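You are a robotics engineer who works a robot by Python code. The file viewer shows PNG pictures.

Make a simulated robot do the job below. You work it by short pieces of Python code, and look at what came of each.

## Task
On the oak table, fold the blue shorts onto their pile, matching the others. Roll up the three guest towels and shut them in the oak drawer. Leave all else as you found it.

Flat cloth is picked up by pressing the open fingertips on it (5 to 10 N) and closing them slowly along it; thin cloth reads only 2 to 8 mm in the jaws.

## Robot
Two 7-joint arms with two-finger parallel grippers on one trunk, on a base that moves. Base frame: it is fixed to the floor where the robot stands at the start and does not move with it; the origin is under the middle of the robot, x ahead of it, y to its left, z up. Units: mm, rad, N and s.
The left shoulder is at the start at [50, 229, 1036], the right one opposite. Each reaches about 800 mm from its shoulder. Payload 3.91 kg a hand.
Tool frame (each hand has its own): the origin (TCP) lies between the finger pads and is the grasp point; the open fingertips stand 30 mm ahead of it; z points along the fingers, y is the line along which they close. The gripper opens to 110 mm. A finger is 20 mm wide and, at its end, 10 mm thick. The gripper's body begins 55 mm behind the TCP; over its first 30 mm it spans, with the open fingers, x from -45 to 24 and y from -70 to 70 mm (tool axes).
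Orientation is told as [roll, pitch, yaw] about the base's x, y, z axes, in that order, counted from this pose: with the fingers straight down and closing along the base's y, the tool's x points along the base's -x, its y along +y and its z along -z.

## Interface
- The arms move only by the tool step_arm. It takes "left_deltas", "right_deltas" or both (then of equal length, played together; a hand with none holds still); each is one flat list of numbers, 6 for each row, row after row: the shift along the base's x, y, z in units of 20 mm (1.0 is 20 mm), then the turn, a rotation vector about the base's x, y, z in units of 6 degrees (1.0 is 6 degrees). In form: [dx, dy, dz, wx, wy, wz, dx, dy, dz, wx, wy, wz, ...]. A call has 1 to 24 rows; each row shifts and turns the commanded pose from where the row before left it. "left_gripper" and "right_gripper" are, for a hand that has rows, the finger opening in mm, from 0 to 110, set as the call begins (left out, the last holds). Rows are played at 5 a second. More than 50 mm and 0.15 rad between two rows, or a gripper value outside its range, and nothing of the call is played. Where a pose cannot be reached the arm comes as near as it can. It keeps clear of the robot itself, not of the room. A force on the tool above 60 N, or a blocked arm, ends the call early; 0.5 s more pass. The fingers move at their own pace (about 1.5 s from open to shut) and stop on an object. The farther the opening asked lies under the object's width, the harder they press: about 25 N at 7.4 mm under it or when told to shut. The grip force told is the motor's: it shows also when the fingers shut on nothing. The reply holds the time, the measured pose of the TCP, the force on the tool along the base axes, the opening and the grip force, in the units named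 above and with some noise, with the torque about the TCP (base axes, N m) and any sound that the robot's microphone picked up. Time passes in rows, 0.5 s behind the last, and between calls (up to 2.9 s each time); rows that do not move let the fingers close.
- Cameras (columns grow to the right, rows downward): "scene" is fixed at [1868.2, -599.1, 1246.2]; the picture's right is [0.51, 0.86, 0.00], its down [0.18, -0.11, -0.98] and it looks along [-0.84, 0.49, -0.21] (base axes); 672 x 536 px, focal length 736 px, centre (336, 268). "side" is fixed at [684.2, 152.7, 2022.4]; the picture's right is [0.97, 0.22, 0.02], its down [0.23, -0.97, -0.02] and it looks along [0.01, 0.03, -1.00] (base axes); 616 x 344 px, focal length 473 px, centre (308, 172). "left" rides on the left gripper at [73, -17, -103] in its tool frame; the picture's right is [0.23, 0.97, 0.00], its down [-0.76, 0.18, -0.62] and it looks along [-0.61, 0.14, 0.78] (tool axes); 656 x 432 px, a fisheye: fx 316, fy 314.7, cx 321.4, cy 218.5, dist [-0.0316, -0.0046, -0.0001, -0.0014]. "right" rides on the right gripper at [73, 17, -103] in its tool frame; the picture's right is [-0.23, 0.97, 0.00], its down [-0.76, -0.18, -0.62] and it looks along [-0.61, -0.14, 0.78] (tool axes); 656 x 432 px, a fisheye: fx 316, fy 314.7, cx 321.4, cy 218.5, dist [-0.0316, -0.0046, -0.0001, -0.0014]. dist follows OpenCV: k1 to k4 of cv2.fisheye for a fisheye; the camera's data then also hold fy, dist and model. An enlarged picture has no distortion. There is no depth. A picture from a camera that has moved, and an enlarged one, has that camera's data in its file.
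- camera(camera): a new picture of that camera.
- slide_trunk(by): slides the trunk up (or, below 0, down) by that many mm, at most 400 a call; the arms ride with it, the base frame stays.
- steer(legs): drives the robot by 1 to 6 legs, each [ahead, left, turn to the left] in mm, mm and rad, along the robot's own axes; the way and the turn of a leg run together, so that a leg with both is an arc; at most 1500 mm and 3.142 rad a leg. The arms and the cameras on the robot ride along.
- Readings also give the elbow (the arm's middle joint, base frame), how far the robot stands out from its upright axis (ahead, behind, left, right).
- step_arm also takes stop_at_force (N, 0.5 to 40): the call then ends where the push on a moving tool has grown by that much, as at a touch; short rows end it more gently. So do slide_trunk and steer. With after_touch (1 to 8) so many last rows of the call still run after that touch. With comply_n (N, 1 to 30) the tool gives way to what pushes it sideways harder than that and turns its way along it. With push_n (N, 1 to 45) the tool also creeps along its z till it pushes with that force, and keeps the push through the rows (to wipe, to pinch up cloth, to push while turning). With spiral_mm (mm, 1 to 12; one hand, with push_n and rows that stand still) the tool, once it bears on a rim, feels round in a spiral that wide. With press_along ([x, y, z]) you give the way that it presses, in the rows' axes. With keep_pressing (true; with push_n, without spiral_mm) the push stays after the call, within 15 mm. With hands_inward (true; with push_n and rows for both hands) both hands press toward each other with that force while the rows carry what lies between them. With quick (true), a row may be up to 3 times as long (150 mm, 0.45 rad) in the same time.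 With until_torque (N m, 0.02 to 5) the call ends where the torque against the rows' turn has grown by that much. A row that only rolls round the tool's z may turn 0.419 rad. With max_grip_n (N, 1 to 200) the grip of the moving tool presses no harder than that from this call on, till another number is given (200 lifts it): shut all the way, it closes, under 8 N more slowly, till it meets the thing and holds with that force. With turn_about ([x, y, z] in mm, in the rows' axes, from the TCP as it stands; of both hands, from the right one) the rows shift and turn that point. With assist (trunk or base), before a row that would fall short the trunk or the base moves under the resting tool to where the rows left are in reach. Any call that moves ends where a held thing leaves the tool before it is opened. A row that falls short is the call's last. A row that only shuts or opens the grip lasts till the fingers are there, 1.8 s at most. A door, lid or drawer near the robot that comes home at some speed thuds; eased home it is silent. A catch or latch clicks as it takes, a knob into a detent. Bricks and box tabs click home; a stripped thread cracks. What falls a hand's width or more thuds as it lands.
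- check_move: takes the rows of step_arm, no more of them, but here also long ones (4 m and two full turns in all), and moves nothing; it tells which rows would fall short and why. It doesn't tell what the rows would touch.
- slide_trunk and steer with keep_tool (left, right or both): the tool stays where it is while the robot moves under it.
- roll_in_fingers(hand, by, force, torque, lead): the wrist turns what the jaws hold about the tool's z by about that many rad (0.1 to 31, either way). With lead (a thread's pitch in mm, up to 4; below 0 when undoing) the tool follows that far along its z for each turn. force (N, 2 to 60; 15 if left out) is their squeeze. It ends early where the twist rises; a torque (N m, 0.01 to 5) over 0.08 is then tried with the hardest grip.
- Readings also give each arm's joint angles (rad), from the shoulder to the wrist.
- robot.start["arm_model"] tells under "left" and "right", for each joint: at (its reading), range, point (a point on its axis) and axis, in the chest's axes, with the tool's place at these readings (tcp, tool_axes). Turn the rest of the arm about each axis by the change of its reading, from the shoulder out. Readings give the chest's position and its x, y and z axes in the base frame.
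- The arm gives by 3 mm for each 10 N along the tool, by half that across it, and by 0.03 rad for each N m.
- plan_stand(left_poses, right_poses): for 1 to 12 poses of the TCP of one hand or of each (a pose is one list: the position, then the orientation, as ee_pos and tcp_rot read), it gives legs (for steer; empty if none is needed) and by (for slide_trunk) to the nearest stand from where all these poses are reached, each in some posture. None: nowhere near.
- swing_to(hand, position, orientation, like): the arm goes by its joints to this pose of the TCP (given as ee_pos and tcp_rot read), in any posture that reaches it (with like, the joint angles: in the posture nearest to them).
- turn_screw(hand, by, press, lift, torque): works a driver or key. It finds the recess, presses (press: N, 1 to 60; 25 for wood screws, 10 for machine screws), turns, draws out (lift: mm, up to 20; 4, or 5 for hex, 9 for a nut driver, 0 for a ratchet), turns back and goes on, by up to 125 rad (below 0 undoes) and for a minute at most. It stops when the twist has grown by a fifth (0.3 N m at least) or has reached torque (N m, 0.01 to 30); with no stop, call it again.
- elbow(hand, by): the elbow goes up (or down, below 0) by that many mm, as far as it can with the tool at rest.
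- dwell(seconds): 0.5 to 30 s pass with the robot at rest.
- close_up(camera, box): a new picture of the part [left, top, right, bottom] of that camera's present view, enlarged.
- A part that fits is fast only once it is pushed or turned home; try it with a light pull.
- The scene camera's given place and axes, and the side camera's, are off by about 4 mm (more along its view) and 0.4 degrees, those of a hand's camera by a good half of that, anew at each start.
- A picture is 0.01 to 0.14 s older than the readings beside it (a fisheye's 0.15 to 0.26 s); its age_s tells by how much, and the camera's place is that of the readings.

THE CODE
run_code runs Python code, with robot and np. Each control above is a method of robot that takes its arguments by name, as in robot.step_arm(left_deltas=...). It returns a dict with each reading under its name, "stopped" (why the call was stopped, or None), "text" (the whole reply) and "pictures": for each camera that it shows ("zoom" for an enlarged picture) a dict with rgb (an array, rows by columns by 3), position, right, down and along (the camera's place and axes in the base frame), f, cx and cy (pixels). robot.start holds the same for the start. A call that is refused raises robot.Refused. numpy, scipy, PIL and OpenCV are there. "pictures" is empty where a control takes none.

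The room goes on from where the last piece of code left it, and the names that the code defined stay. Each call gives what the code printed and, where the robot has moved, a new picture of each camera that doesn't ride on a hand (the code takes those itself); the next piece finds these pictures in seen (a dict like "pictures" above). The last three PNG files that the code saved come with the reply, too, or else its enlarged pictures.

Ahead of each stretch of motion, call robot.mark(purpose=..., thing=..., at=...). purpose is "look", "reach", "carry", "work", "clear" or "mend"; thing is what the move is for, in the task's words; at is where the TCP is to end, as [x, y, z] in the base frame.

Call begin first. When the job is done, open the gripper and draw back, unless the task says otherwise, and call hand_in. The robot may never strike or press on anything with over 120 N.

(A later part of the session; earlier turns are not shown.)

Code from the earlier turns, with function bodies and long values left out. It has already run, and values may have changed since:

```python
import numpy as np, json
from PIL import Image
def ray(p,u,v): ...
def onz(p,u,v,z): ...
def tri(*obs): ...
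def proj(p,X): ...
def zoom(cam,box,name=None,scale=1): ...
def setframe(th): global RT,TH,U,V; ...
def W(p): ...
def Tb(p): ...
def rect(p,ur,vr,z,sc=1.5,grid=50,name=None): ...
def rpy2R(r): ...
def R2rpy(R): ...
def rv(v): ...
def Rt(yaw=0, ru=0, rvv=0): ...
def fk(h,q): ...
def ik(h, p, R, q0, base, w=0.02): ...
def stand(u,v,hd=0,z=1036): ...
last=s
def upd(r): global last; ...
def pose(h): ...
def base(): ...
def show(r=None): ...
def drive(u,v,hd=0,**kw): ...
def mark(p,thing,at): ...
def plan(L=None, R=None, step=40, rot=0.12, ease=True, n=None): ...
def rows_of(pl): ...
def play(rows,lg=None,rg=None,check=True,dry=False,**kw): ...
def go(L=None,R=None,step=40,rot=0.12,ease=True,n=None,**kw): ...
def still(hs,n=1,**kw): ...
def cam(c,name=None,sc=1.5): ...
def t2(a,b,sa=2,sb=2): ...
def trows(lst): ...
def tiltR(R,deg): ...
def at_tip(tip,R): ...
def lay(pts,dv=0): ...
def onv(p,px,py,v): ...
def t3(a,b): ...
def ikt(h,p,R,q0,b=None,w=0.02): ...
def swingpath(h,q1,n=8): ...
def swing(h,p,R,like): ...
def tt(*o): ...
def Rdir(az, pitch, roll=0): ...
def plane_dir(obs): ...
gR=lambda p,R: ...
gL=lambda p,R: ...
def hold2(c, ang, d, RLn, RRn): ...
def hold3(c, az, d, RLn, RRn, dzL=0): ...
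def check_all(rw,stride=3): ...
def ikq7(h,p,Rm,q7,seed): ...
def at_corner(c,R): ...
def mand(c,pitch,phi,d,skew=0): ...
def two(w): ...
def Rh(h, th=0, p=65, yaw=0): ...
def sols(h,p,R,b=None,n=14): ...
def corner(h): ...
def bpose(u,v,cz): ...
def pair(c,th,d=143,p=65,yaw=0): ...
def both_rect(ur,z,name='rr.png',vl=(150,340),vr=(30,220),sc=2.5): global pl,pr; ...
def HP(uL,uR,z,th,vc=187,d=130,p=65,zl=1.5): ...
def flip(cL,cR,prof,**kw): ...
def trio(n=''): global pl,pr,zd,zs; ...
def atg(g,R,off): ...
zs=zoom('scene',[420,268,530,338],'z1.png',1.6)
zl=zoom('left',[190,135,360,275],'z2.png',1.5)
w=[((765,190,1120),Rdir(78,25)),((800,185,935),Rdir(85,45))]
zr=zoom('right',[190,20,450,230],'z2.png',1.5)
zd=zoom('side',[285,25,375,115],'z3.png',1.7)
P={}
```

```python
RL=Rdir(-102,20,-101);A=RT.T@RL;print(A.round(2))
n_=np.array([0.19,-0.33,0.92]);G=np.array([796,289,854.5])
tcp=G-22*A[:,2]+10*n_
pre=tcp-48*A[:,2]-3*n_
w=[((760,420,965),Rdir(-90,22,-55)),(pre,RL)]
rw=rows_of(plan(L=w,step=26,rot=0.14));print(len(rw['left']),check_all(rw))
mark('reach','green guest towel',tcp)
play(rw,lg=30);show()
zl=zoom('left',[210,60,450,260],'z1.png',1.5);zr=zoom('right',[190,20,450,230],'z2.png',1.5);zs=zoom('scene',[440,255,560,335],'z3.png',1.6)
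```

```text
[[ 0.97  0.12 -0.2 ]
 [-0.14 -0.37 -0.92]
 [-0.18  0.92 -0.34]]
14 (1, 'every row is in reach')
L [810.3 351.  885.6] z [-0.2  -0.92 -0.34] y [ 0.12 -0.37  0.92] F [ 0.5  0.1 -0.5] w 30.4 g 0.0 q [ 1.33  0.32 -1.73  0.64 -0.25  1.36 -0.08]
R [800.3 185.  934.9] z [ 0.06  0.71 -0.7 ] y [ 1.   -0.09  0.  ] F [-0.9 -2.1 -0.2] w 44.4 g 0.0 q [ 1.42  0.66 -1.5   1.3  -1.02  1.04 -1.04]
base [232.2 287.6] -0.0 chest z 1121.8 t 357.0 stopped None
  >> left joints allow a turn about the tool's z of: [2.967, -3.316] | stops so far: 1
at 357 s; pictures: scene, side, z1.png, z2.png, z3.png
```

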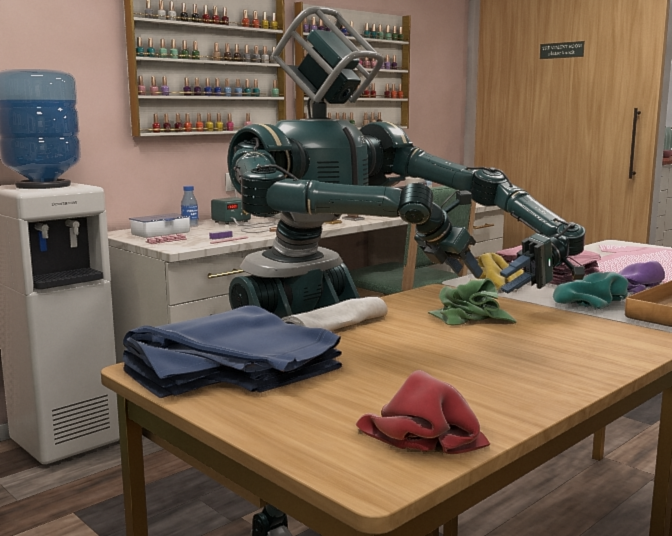

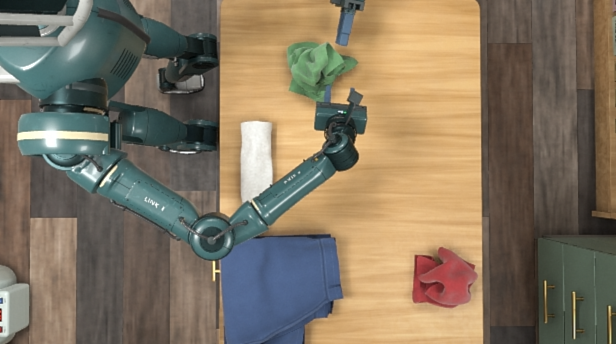

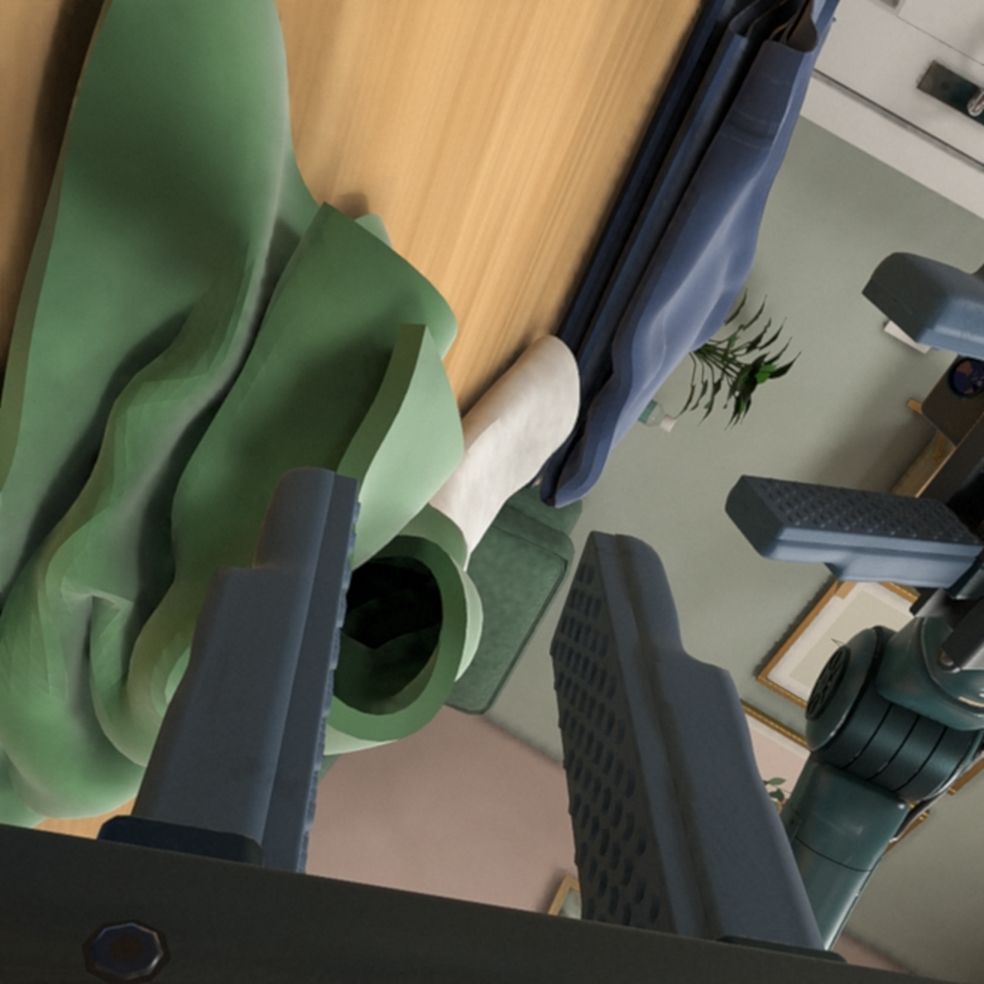

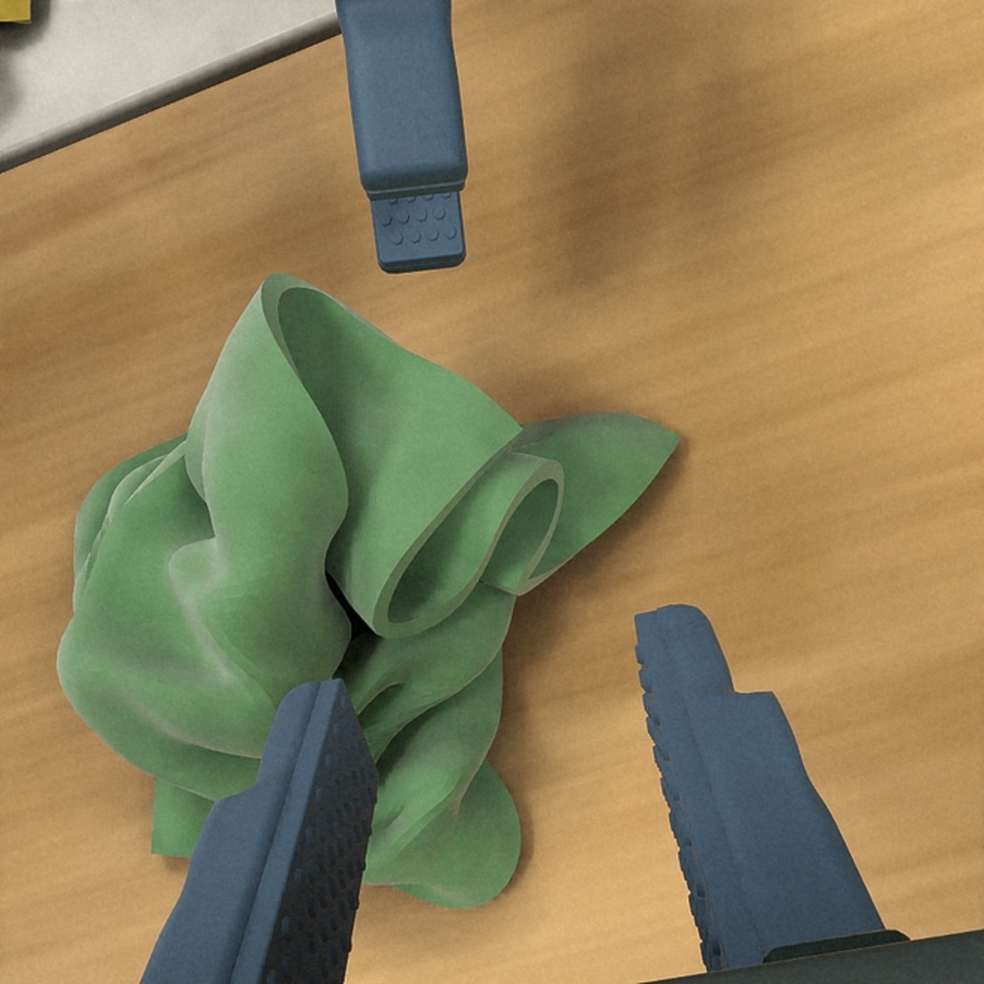

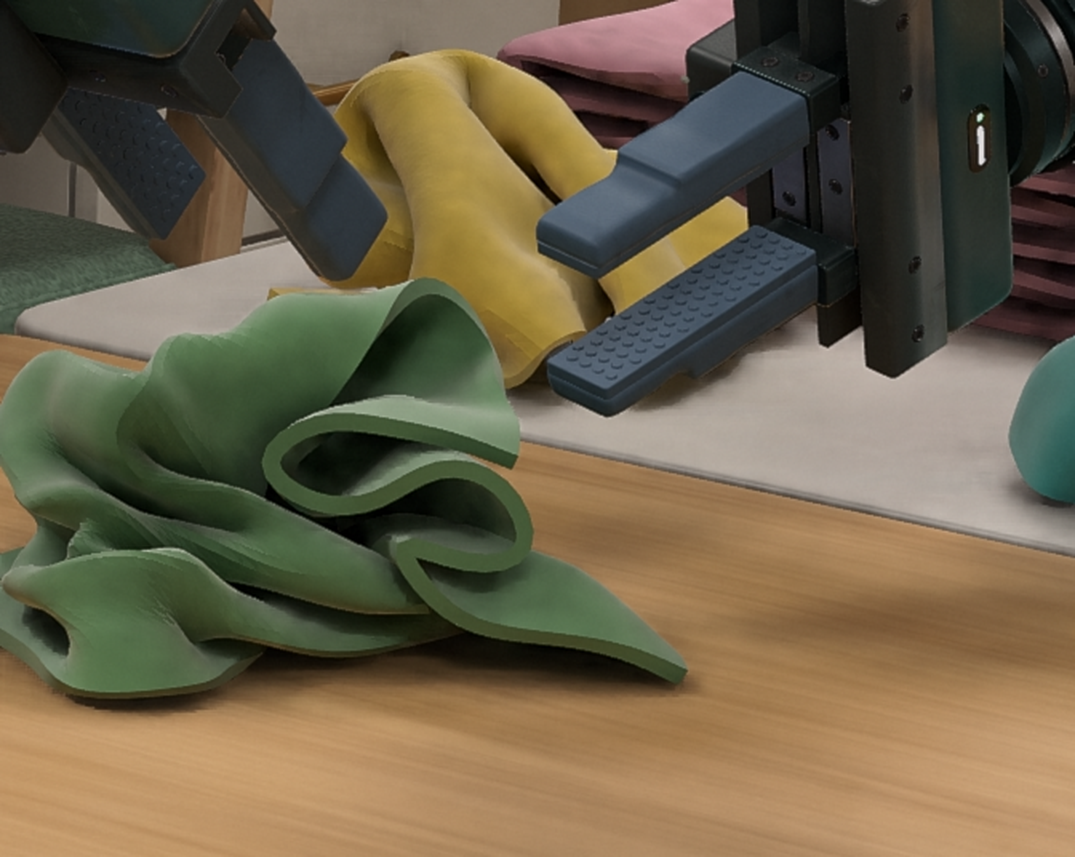

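```python
def intool(h,x):
    p,Rm=pose(h);return ((RT.T@Rm).T@(np.array(x)-p)).round(1)
def tt1(*o):
    x,e=tri(*[(p,u/sc,v/sc) for p,sc,u,v in o]);return Tb(x),e
x_,e=tt1((zl,1.5,413,325),(zr,1.5,522,430));print('T',x_.round(1),e,intool('left',x_))
# the left fingers as the scene camera sees them, against the told pose
p,Rm=pose('left');A=RT.T@Rm
for nm,o in dict(lowtip_out=(10,-15.2,30),lowtip_in=(-10,-15.2,30)).items():
    X=W(np.array([p+A@np.array(o)]));print(nm,(proj(zs,X)*1.6).round(0),(proj(zr,X)*1.5).round(0),(proj(zl,X)*1.5).round(0))
for nm,(a,b_,z) in dict(e1=(350,475,0),e2=(380,410,0)).items():
    o,d=ray(zl,a/1.5,b_/1.5);o=Tb(o);d=Tb(d)
    print(nm,[ (intool('left',o+d*t)).tolist() for t in(160,170,180)])
print(intool('left',[799,309,861]),intool('left',[818,289,850]),intool('left',[774,251,845]))
```

```text
T [816.5 289.7 849.9] [2.2, 2.2] [21.  -9.6 67.3]
lowtip_out [[590. 385.]] [[451. 267.]] [[349. 476.]]
lowtip_in [[530. 355.]] [[366. 275.]] [[325. 606.]]
e1 [[4.5, -15.0, 42.0], [0.2, -14.9, 51.1], [-4.1, -14.9, 60.1]]
e2 [[13.2, -12.6, 45.8], [9.5, -12.4, 55.1], [5.7, -12.1, 64.4]]
[-0.7 -8.6 49.2] [22.6 -9.1 67.6] [-14.1  -4.9 112.9]
at 357 s; pictures: none, as the robot has not moved
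```

```python
p,Rm=pose('left');A=RT.T@Rm
go(L=[(p+A@np.array(o),None) for o in[(2,-6,9),(2,-6,26),(2,0,38),(2,3,46)]],step=11)
zoom('left',[210,60,450,260],'z1.png',1.2)
still(['left'],3,lg=0);show()
zl=zoom('left',[210,60,450,260],'z2.png',1.2);zs=zoom('scene',[440,255,560,335],'z3.png',1.6)
```

```text
L [804.2 307.3 871.7] z [-0.2  -0.92 -0.34] y [ 0.12 -0.37  0.92] F [ 0.5 -0.  -0.2] w 2.8 g 24.5 q [ 1.3   0.25 -1.72  0.65 -0.26  1.27 -0.07]
R [800.3 185.  934.8] z [ 0.06  0.71 -0.7 ] y [ 1.   -0.09 -0.  ] F [-1.1 -1.9 -0.3] w 44.4 g 0.1 q [ 1.42  0.66 -1.5   1.3  -1.02  1.04 -1.04]
base [232.2 287.6] -0.0 chest z 1121.8 t 359.7 stopped None
  >> left joints allow a turn about the tool's z of: [3.142, -3.316] | stops so far: 1
at 360 s; pictures: scene, side, z1.png, z2.png, z3.png
```

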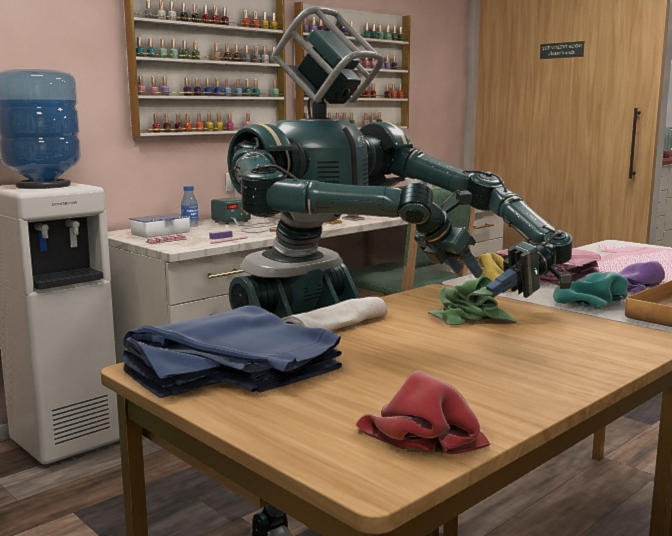

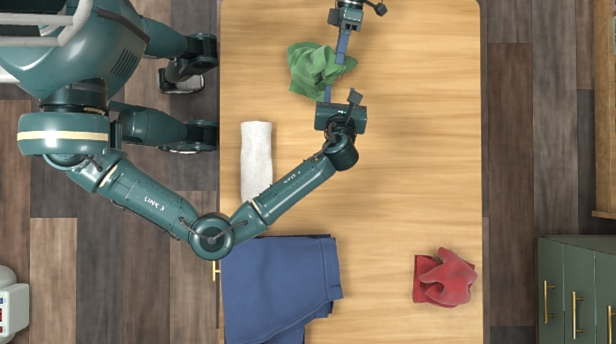

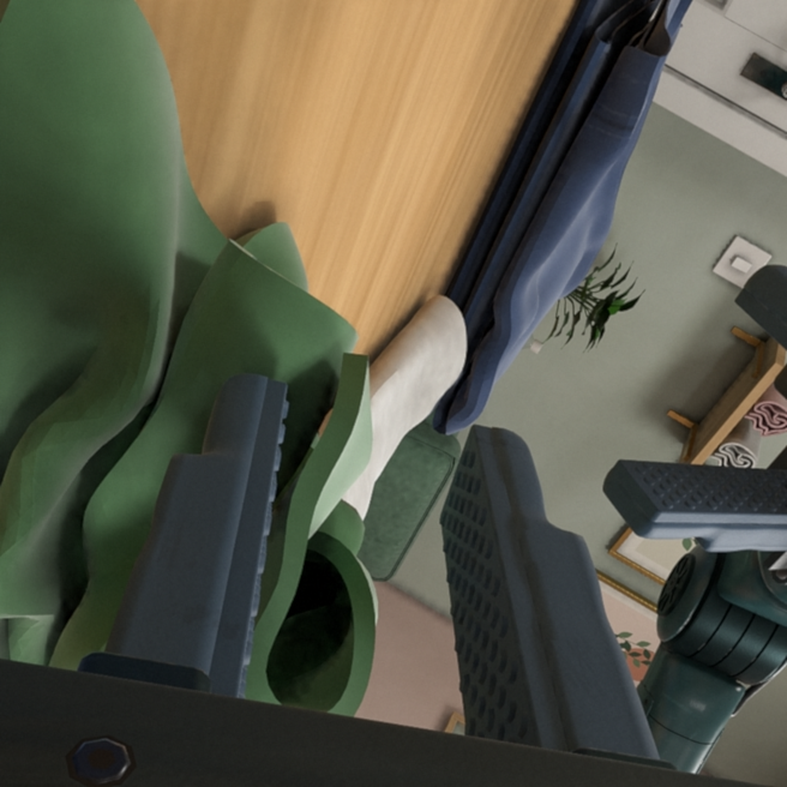

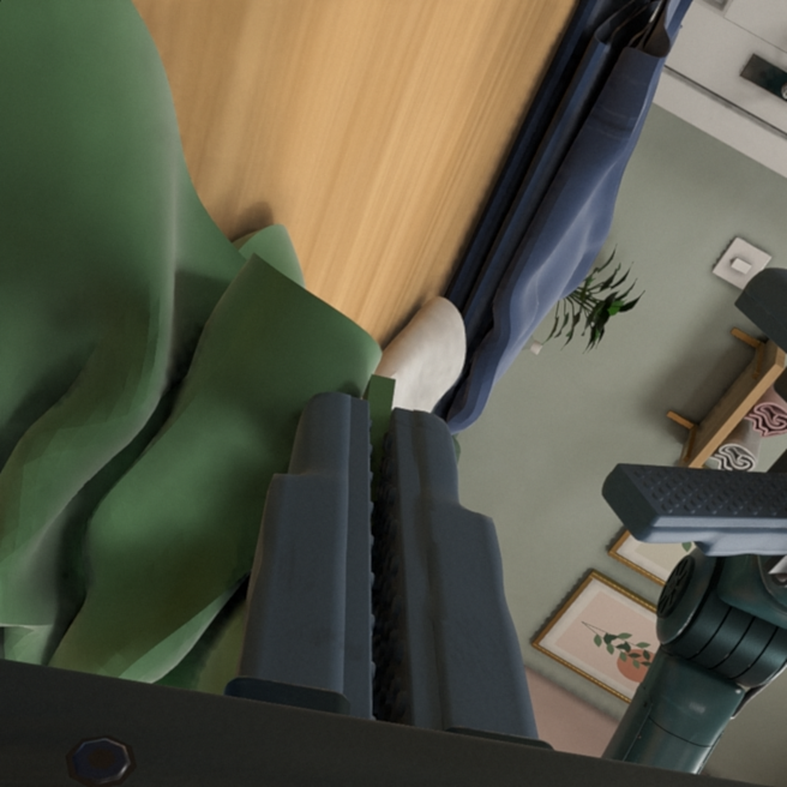

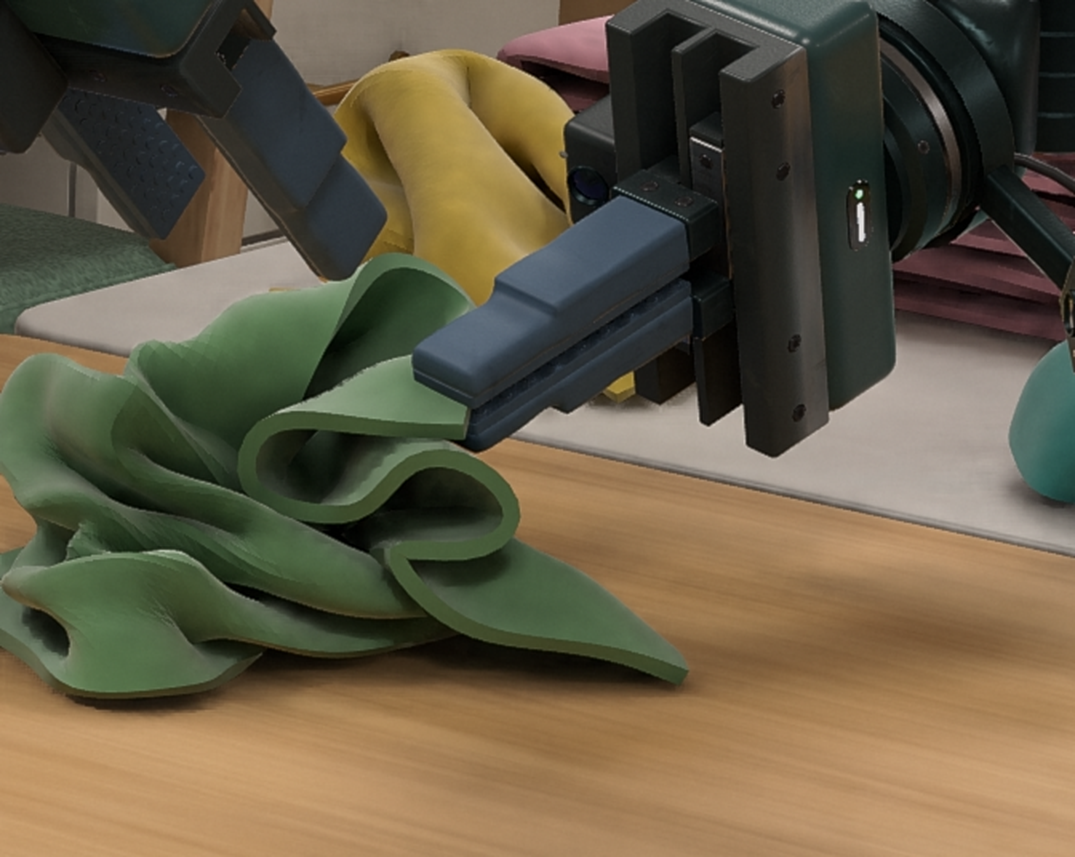

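```python
show()
zr=zoom('right',[250,50,390,170],'z1.png',1.4)
zs=zoom('scene',[460,270,530,330],'z2.png',1.5)
```

```text
L [804.2 307.3 871.7] z [-0.2  -0.92 -0.34] y [ 0.12 -0.37  0.92] F [ 0.5 -0.  -0.2] w 2.8 g 24.5 q [ 1.3   0.25 -1.72  0.65 -0.26  1.27 -0.07]
R [800.3 185.  934.8] z [ 0.06  0.71 -0.7 ] y [ 1.   -0.09 -0.  ] F [-1.1 -1.9 -0.3] w 44.4 g 0.1 q [ 1.42  0.66 -1.5   1.3  -1.02  1.04 -1.04]
base [232.2 287.6] -0.0 chest z 1121.8 t 359.7 stopped None
  >> left joints allow a turn about the tool's z of: [3.142, -3.316] | stops so far: 1
at 360 s; pictures: z1.png, z2.png
```

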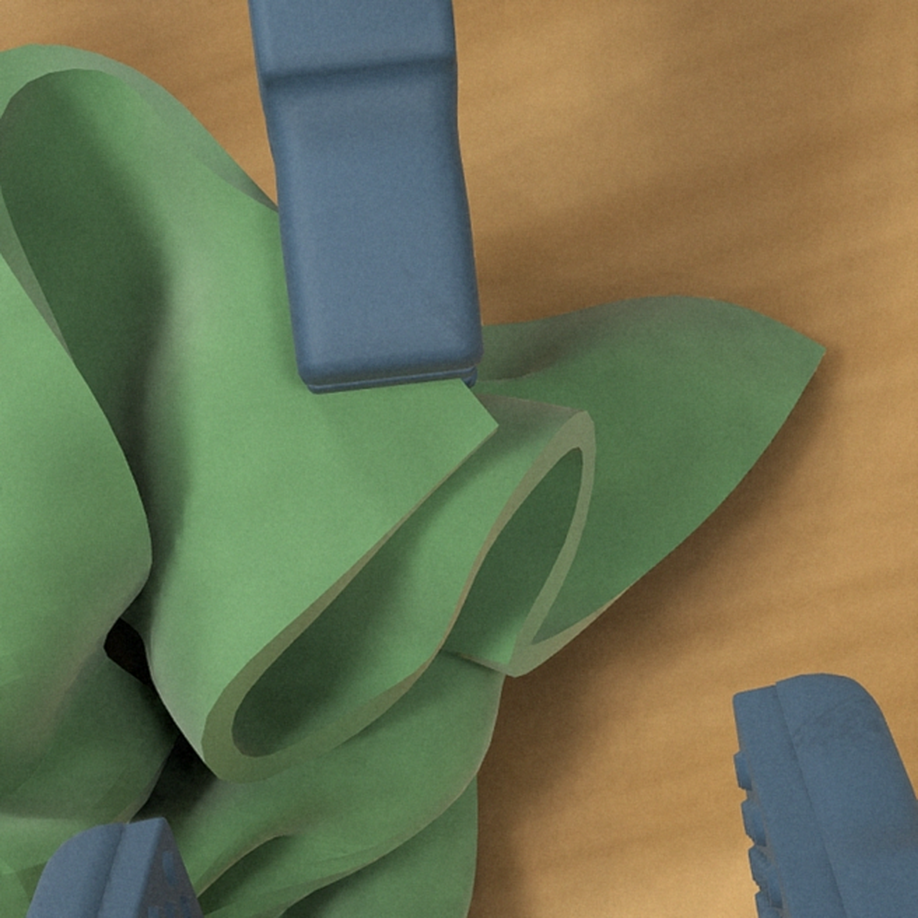

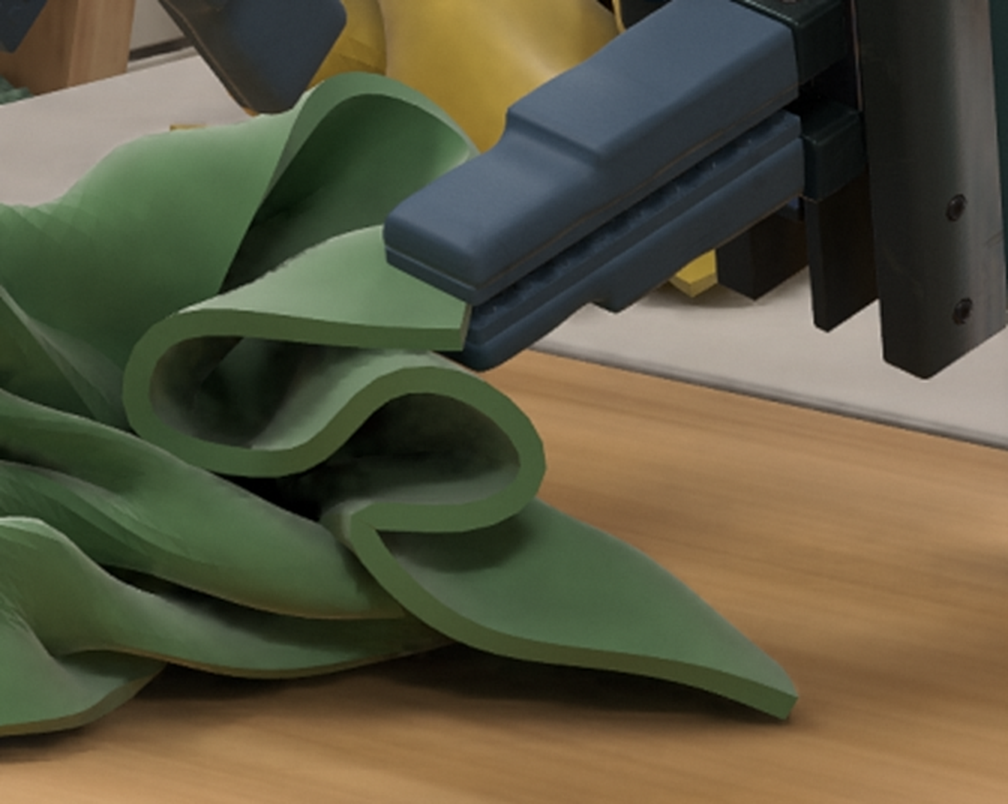

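```python
w=dict(L=[((785,330,960),Rdir(-98,17,-65)),((745,350,1110),Rdir(-92,8,-15)),((735,352,1200),Rdir(-90,3,0)),((735,352,1262),Rdir(-90,0,0))],
       R=[((790,170,960),Rdir(87,35)),((755,150,1015),Rdir(90,15)),((738,150,1040),Rdir(90,6)),((735,150,1045),Rdir(90,5))])
rw=rows_of(plan(**w,step=28,rot=0.13));print(len(rw['left']),check_all(rw))
mark('mend','green guest towel',w['L'][-1][0])
play(rw,rg=40);upd(robot.dwell(seconds=1.5));show()
pr=cam('right','r.png',1.5);zs=zoom('scene',[400,80,600,300],'z1.png',1.6);zd=zoom('side',[260,0,380,100],'z3.png',1.5)
```

```text
19 (1, 'every row is in reach')
L [ 734.8  351.5 1261.6] z [-0. -1.  0.] y [-1.  0.  0.] F [ 0.2  0.5 -1.7] w 2.8 g 25.0 q [ 1.61  0.74 -1.18  1.5  -0.36  0.89 -1.03]
R [ 734.7  150.3 1044.9] z [ 0.    1.   -0.09] y [ 1. -0.  0.] F [-0.7 -3.4  0.3] w 40.5 g 0.0 q [ 1.12  0.92 -1.1   1.53 -0.43  1.04 -1.42]
base [232.2 287.6] -0.0 chest z 1123.9 t 365.5 stopped None
  >> stops so far: 1
at 367 s; pictures: scene, side, r.png, z1.png, z3.png
```

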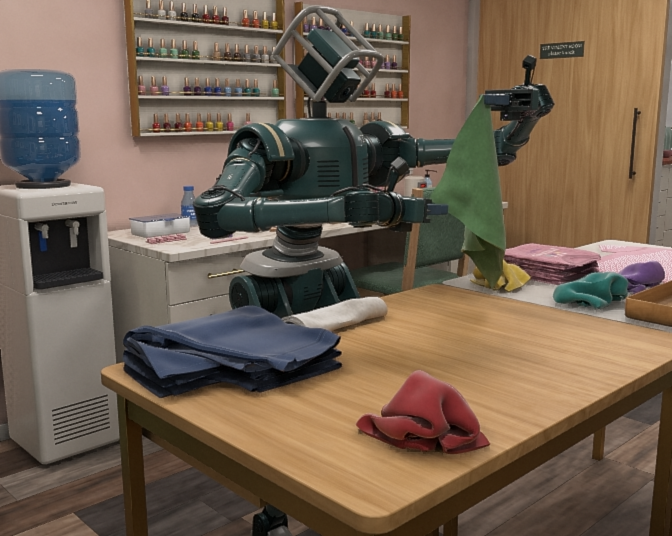

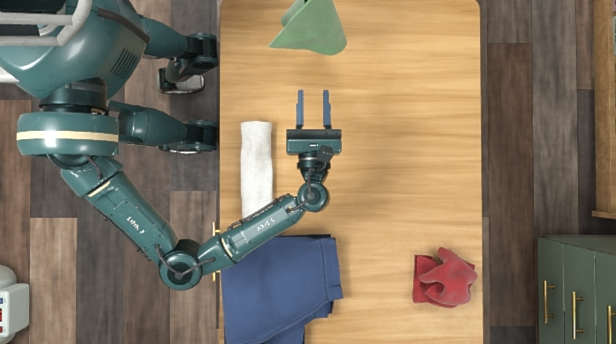

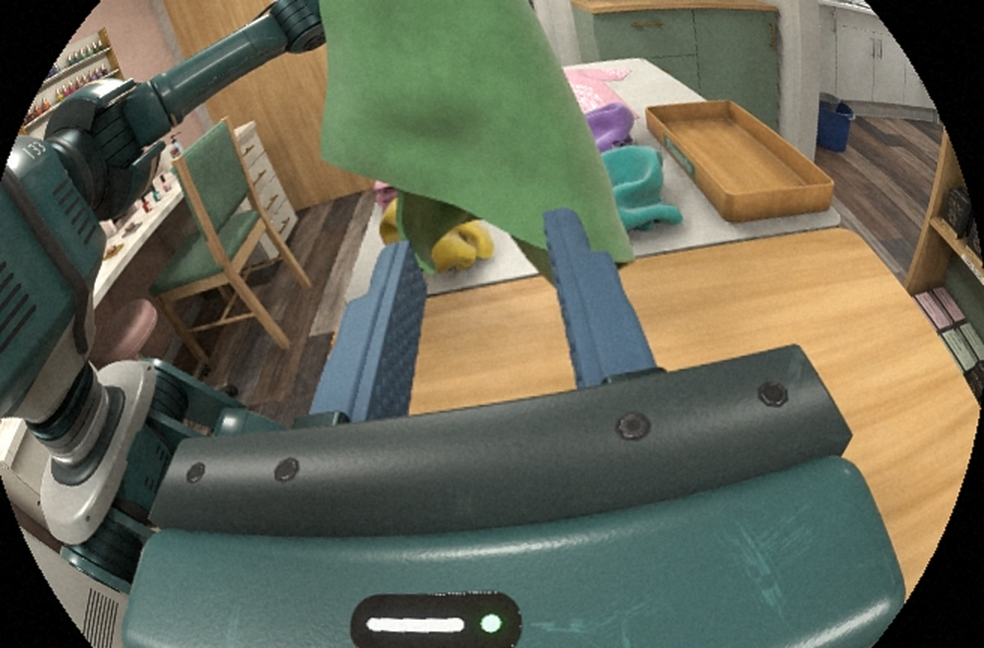

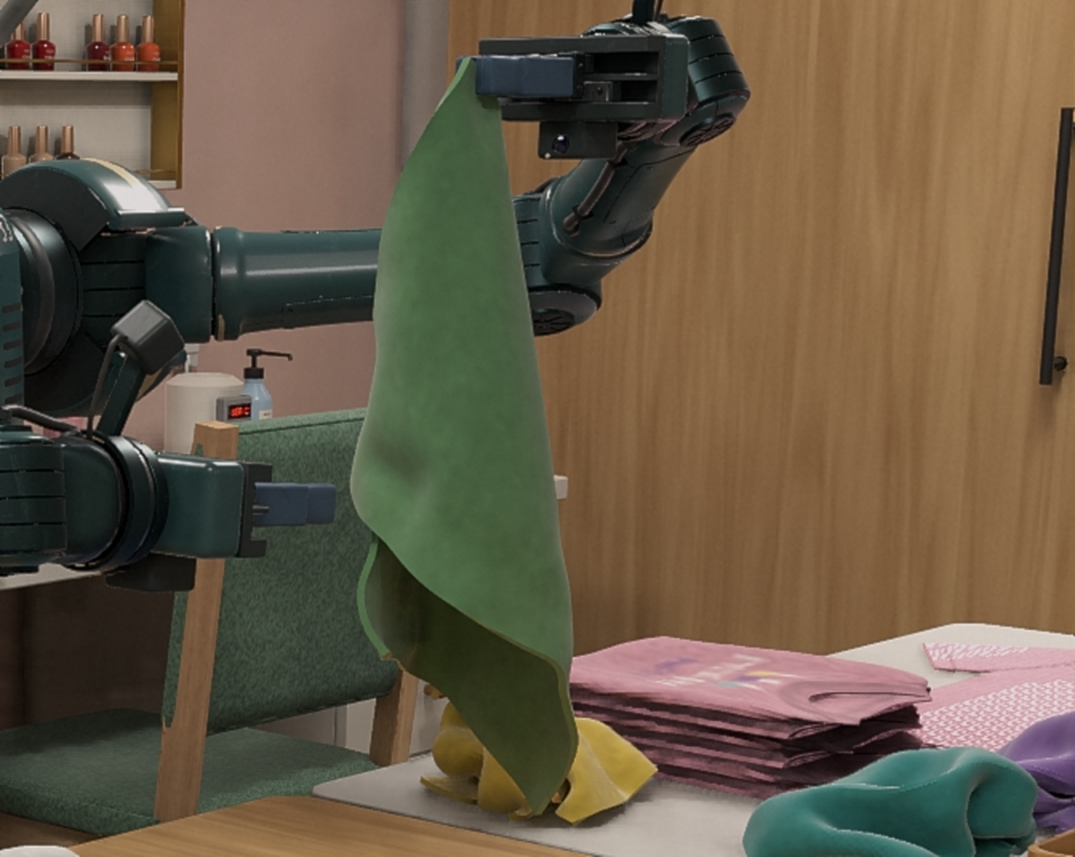

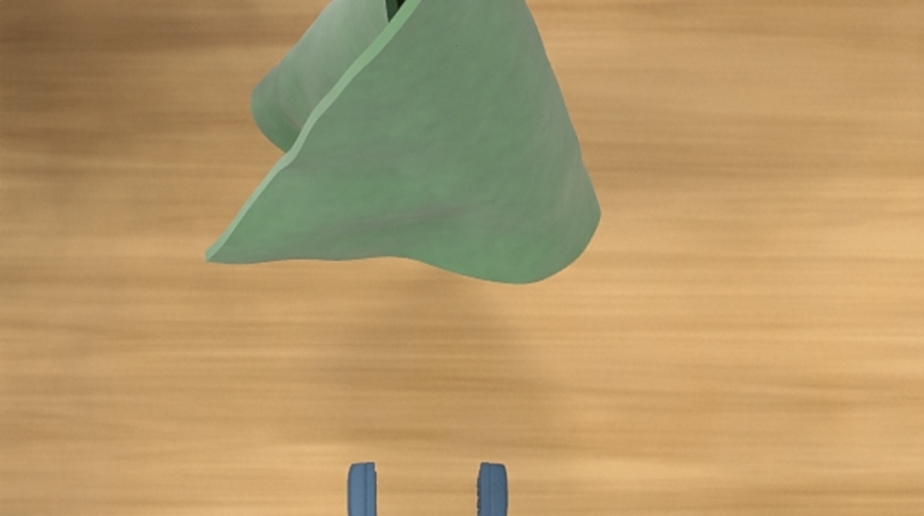

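```python
pr=cam('right');zr=zoom('right',[170,20,400,200],'z2.png',1.4);zd=zoom('side',[250,0,370,100],'z3.png',1.5);zs=zoom('scene',[400,140,530,260],'z1.png',1.5)
print(last['clock'])
```

```text
365.5
at 370 s; pictures: z2.png, z3.png, z1.png
```

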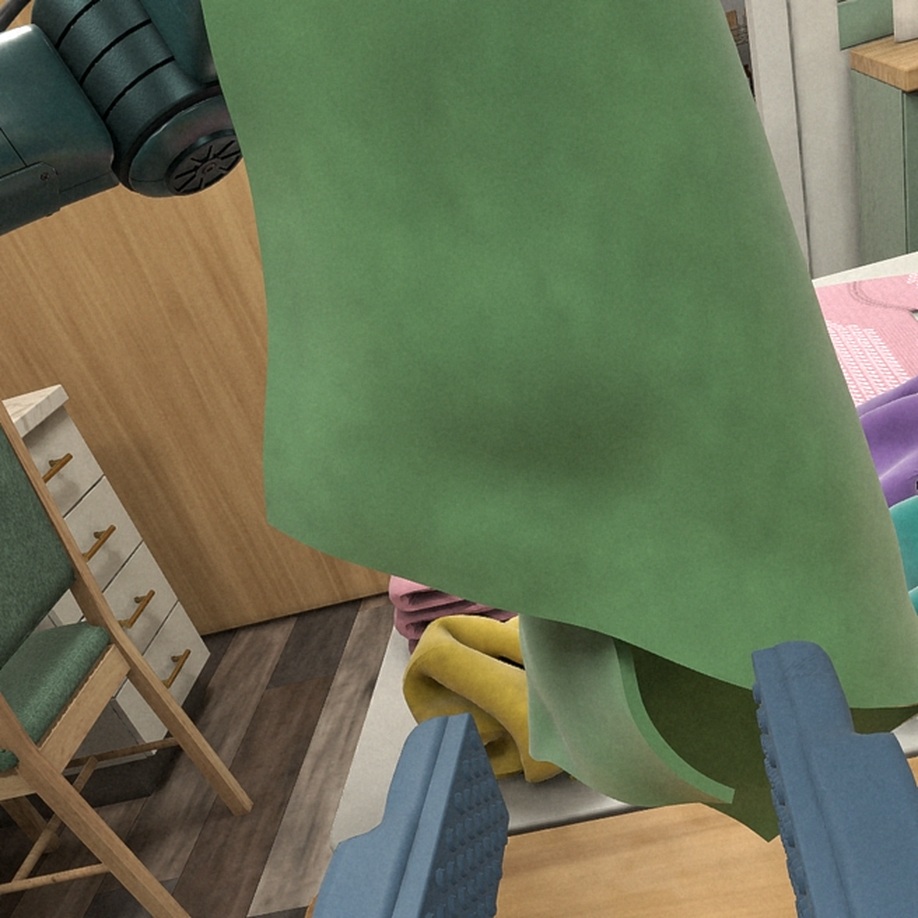

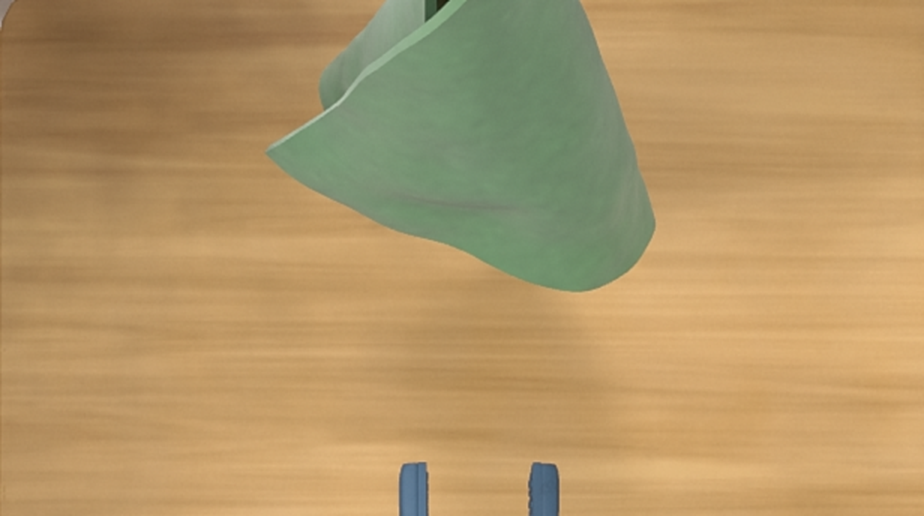

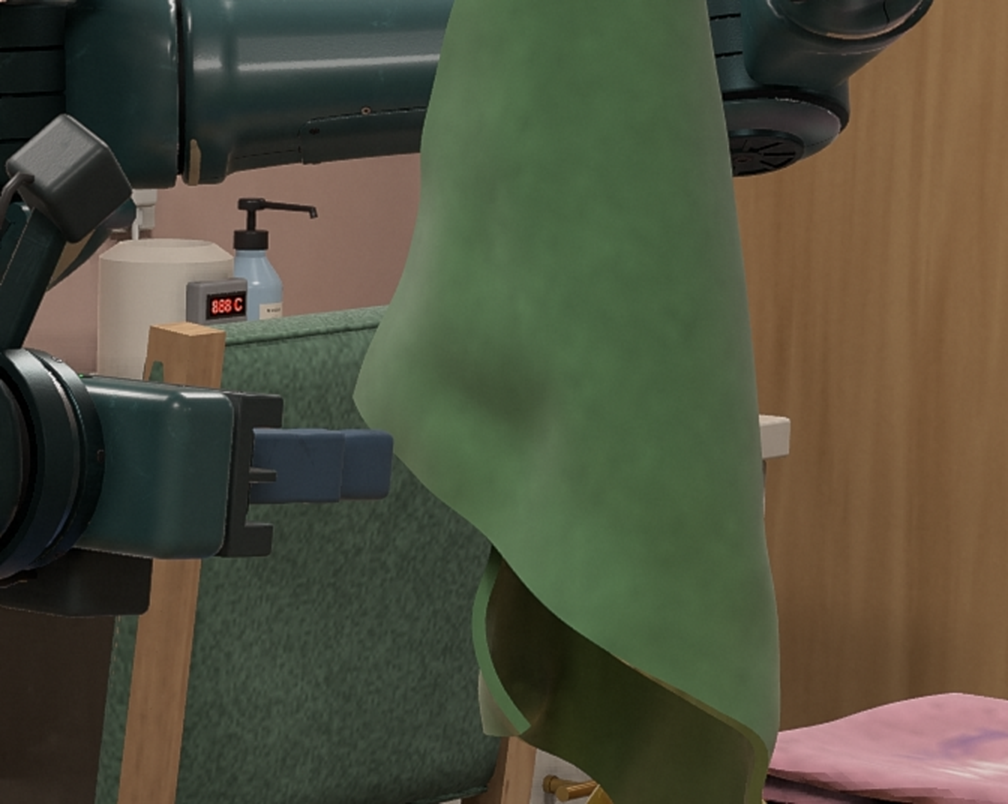

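```python
GL=np.array([-3,0,25.])
w=dict(L=[atg((795,322,1259),Rdir(-50,0),GL)],R=[((700,195,1060),Rdir(42,5))])
pl_=plan(**w,n=16,ease=False)
def smooth(w,n):
    # minimum-jerk timing along the planned path
    pl_=plan(**w,n=200,ease=False);s=np.linspace(0,1,n+1);s=10*s**3-15*s**4+6*s**5;i=np.round(s*200).astype(int)
    return rows_of({h:(ps[i],Rs[i]) for h,(ps,Rs) in pl_.items()})
rw=smooth(w,16);print(check_all(rw))
mark('reach','green guest towel',(750,250,1060))
play(rw);upd(robot.dwell(seconds=2));show()
zd=zoom('side',[280,0,400,100],'z3.png',1.5);zr=zoom('right',[200,30,440,230],'z2.png',1.4);zs=zoom('scene',[420,140,550,260],'z1.png',1.5)
```

```text
(1, 'every row is in reach')
L [ 779.4  341.9 1262. ] z [ 0.65 -0.76 -0.  ] y [-0.76 -0.65 -0.  ] F [ 0.1 -0.  -1.1] w 2.8 g 25.1 q [ 2.36  0.73 -2.13  1.84 -0.65 -0.12 -0.37]
R [ 700.1  194.4 1059.5] z [ 0.74  0.67 -0.08] y [ 0.67 -0.74 -0.  ] F [ 0.8 -2.8  0.1] w 40.5 g 0.1 q [ 1.83  1.05 -2.06  2.31 -0.41 -0.53 -1.15]
base [232.2 287.6] -0.0 chest z 1123.9 t 378.8 stopped None
  >> stops so far: 1
at 379 s; pictures: scene, side, z3.png, z2.png, z1.png
```

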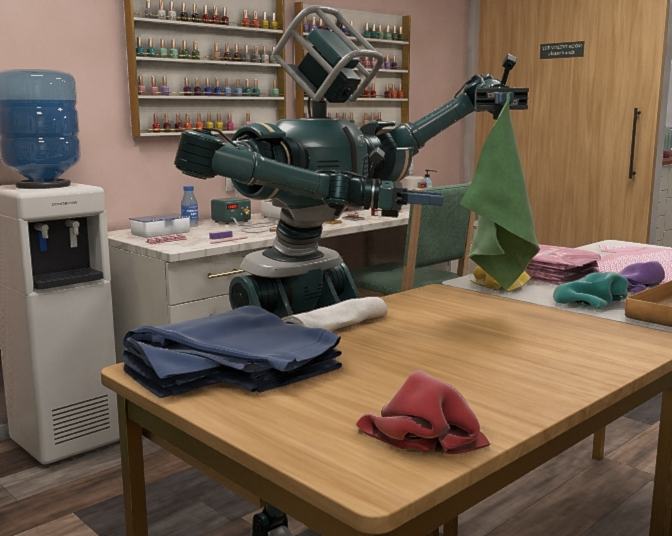

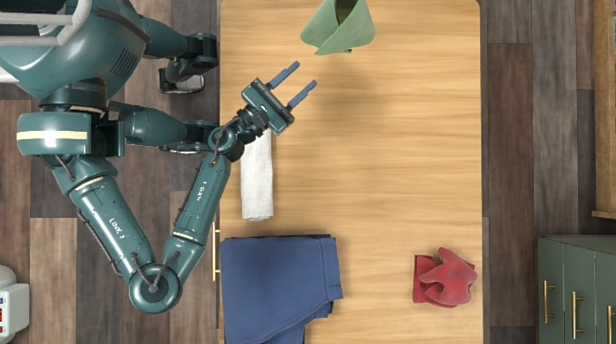

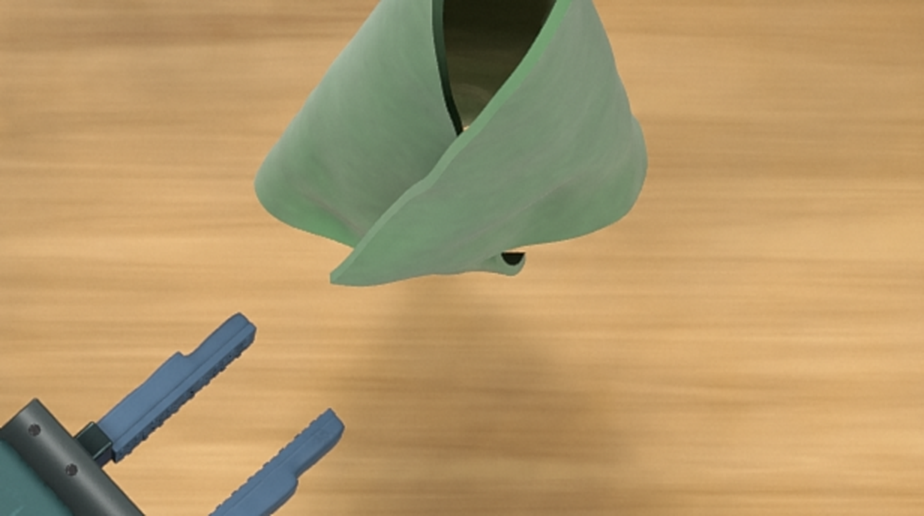

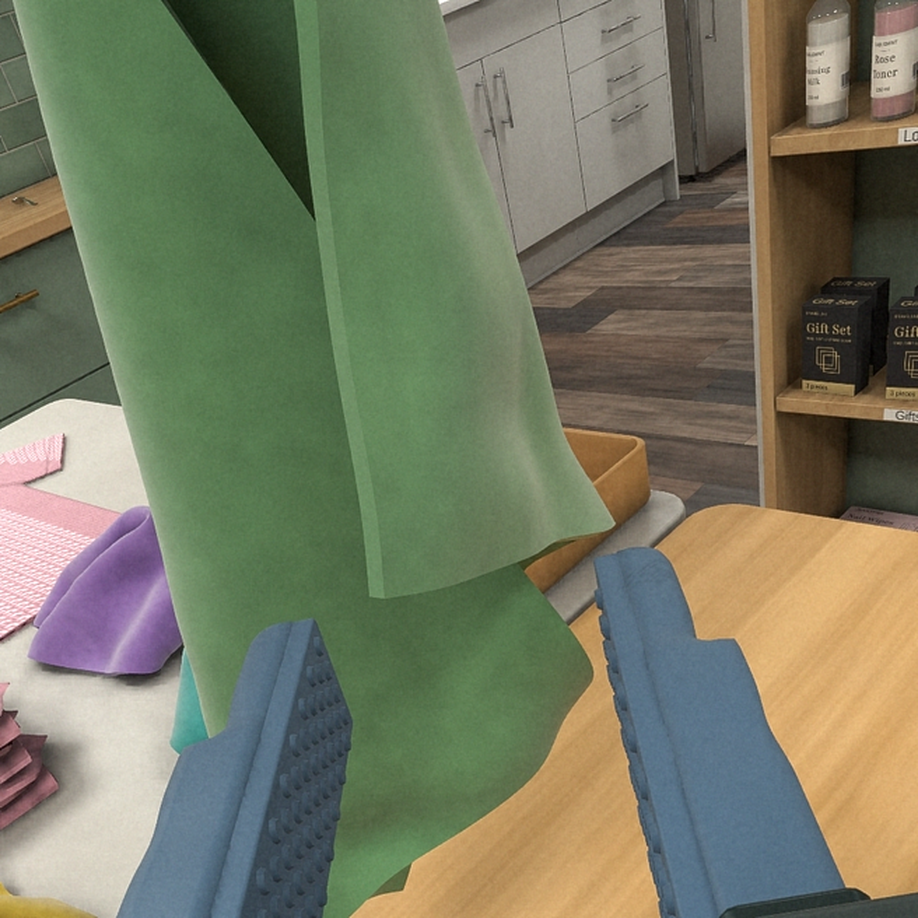

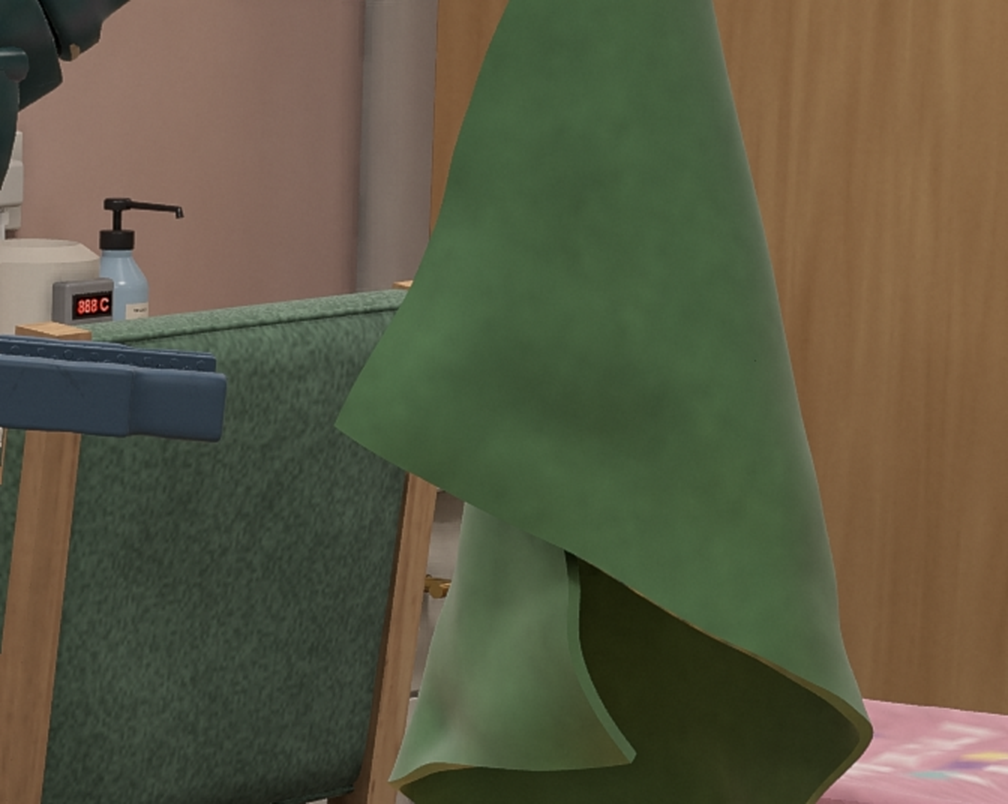

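```python
x1,e=tt1((zr,1.4,377,597),(zs,1.5,336,428));print(x1.round(1),e,intool('right',x1))
x1,e=tt1((zr,1.4,377,597),(zd,1.5,332,280));print(x1.round(1),e,intool('right',x1))
print(tt((zd,1.5,332,280),(zs,1.5,336,428)))
ims=[]
for i in range(4):
    z_=zoom('side',[300,20,360,70]);ims.append(Image.fromarray(z_['rgb']).resize((462,258)))
I=Image.new('RGB',(924,516));[I.paste(m,((i%2)*462,(i//2)*258)) for i,m in enumerate(ims)];I.save('z3.png')
zr=zoom('right',[200,30,440,230],'z2.png',1.4);zs=zoom('scene',[420,140,550,260],'z1.png',1.5)
```

```text
[ 737.   253.5 1047.3] [0.3, 0.3] [ -6.9 -18.9  67.9]
[ 736.3  258.8 1046.2] [3.7, 3.7] [ -7.7 -23.3  71. ]
(array([ 733.,  261., 1046.]), [1.0, 1.0])
at 379 s; pictures: z3.png, z2.png, z1.png
```

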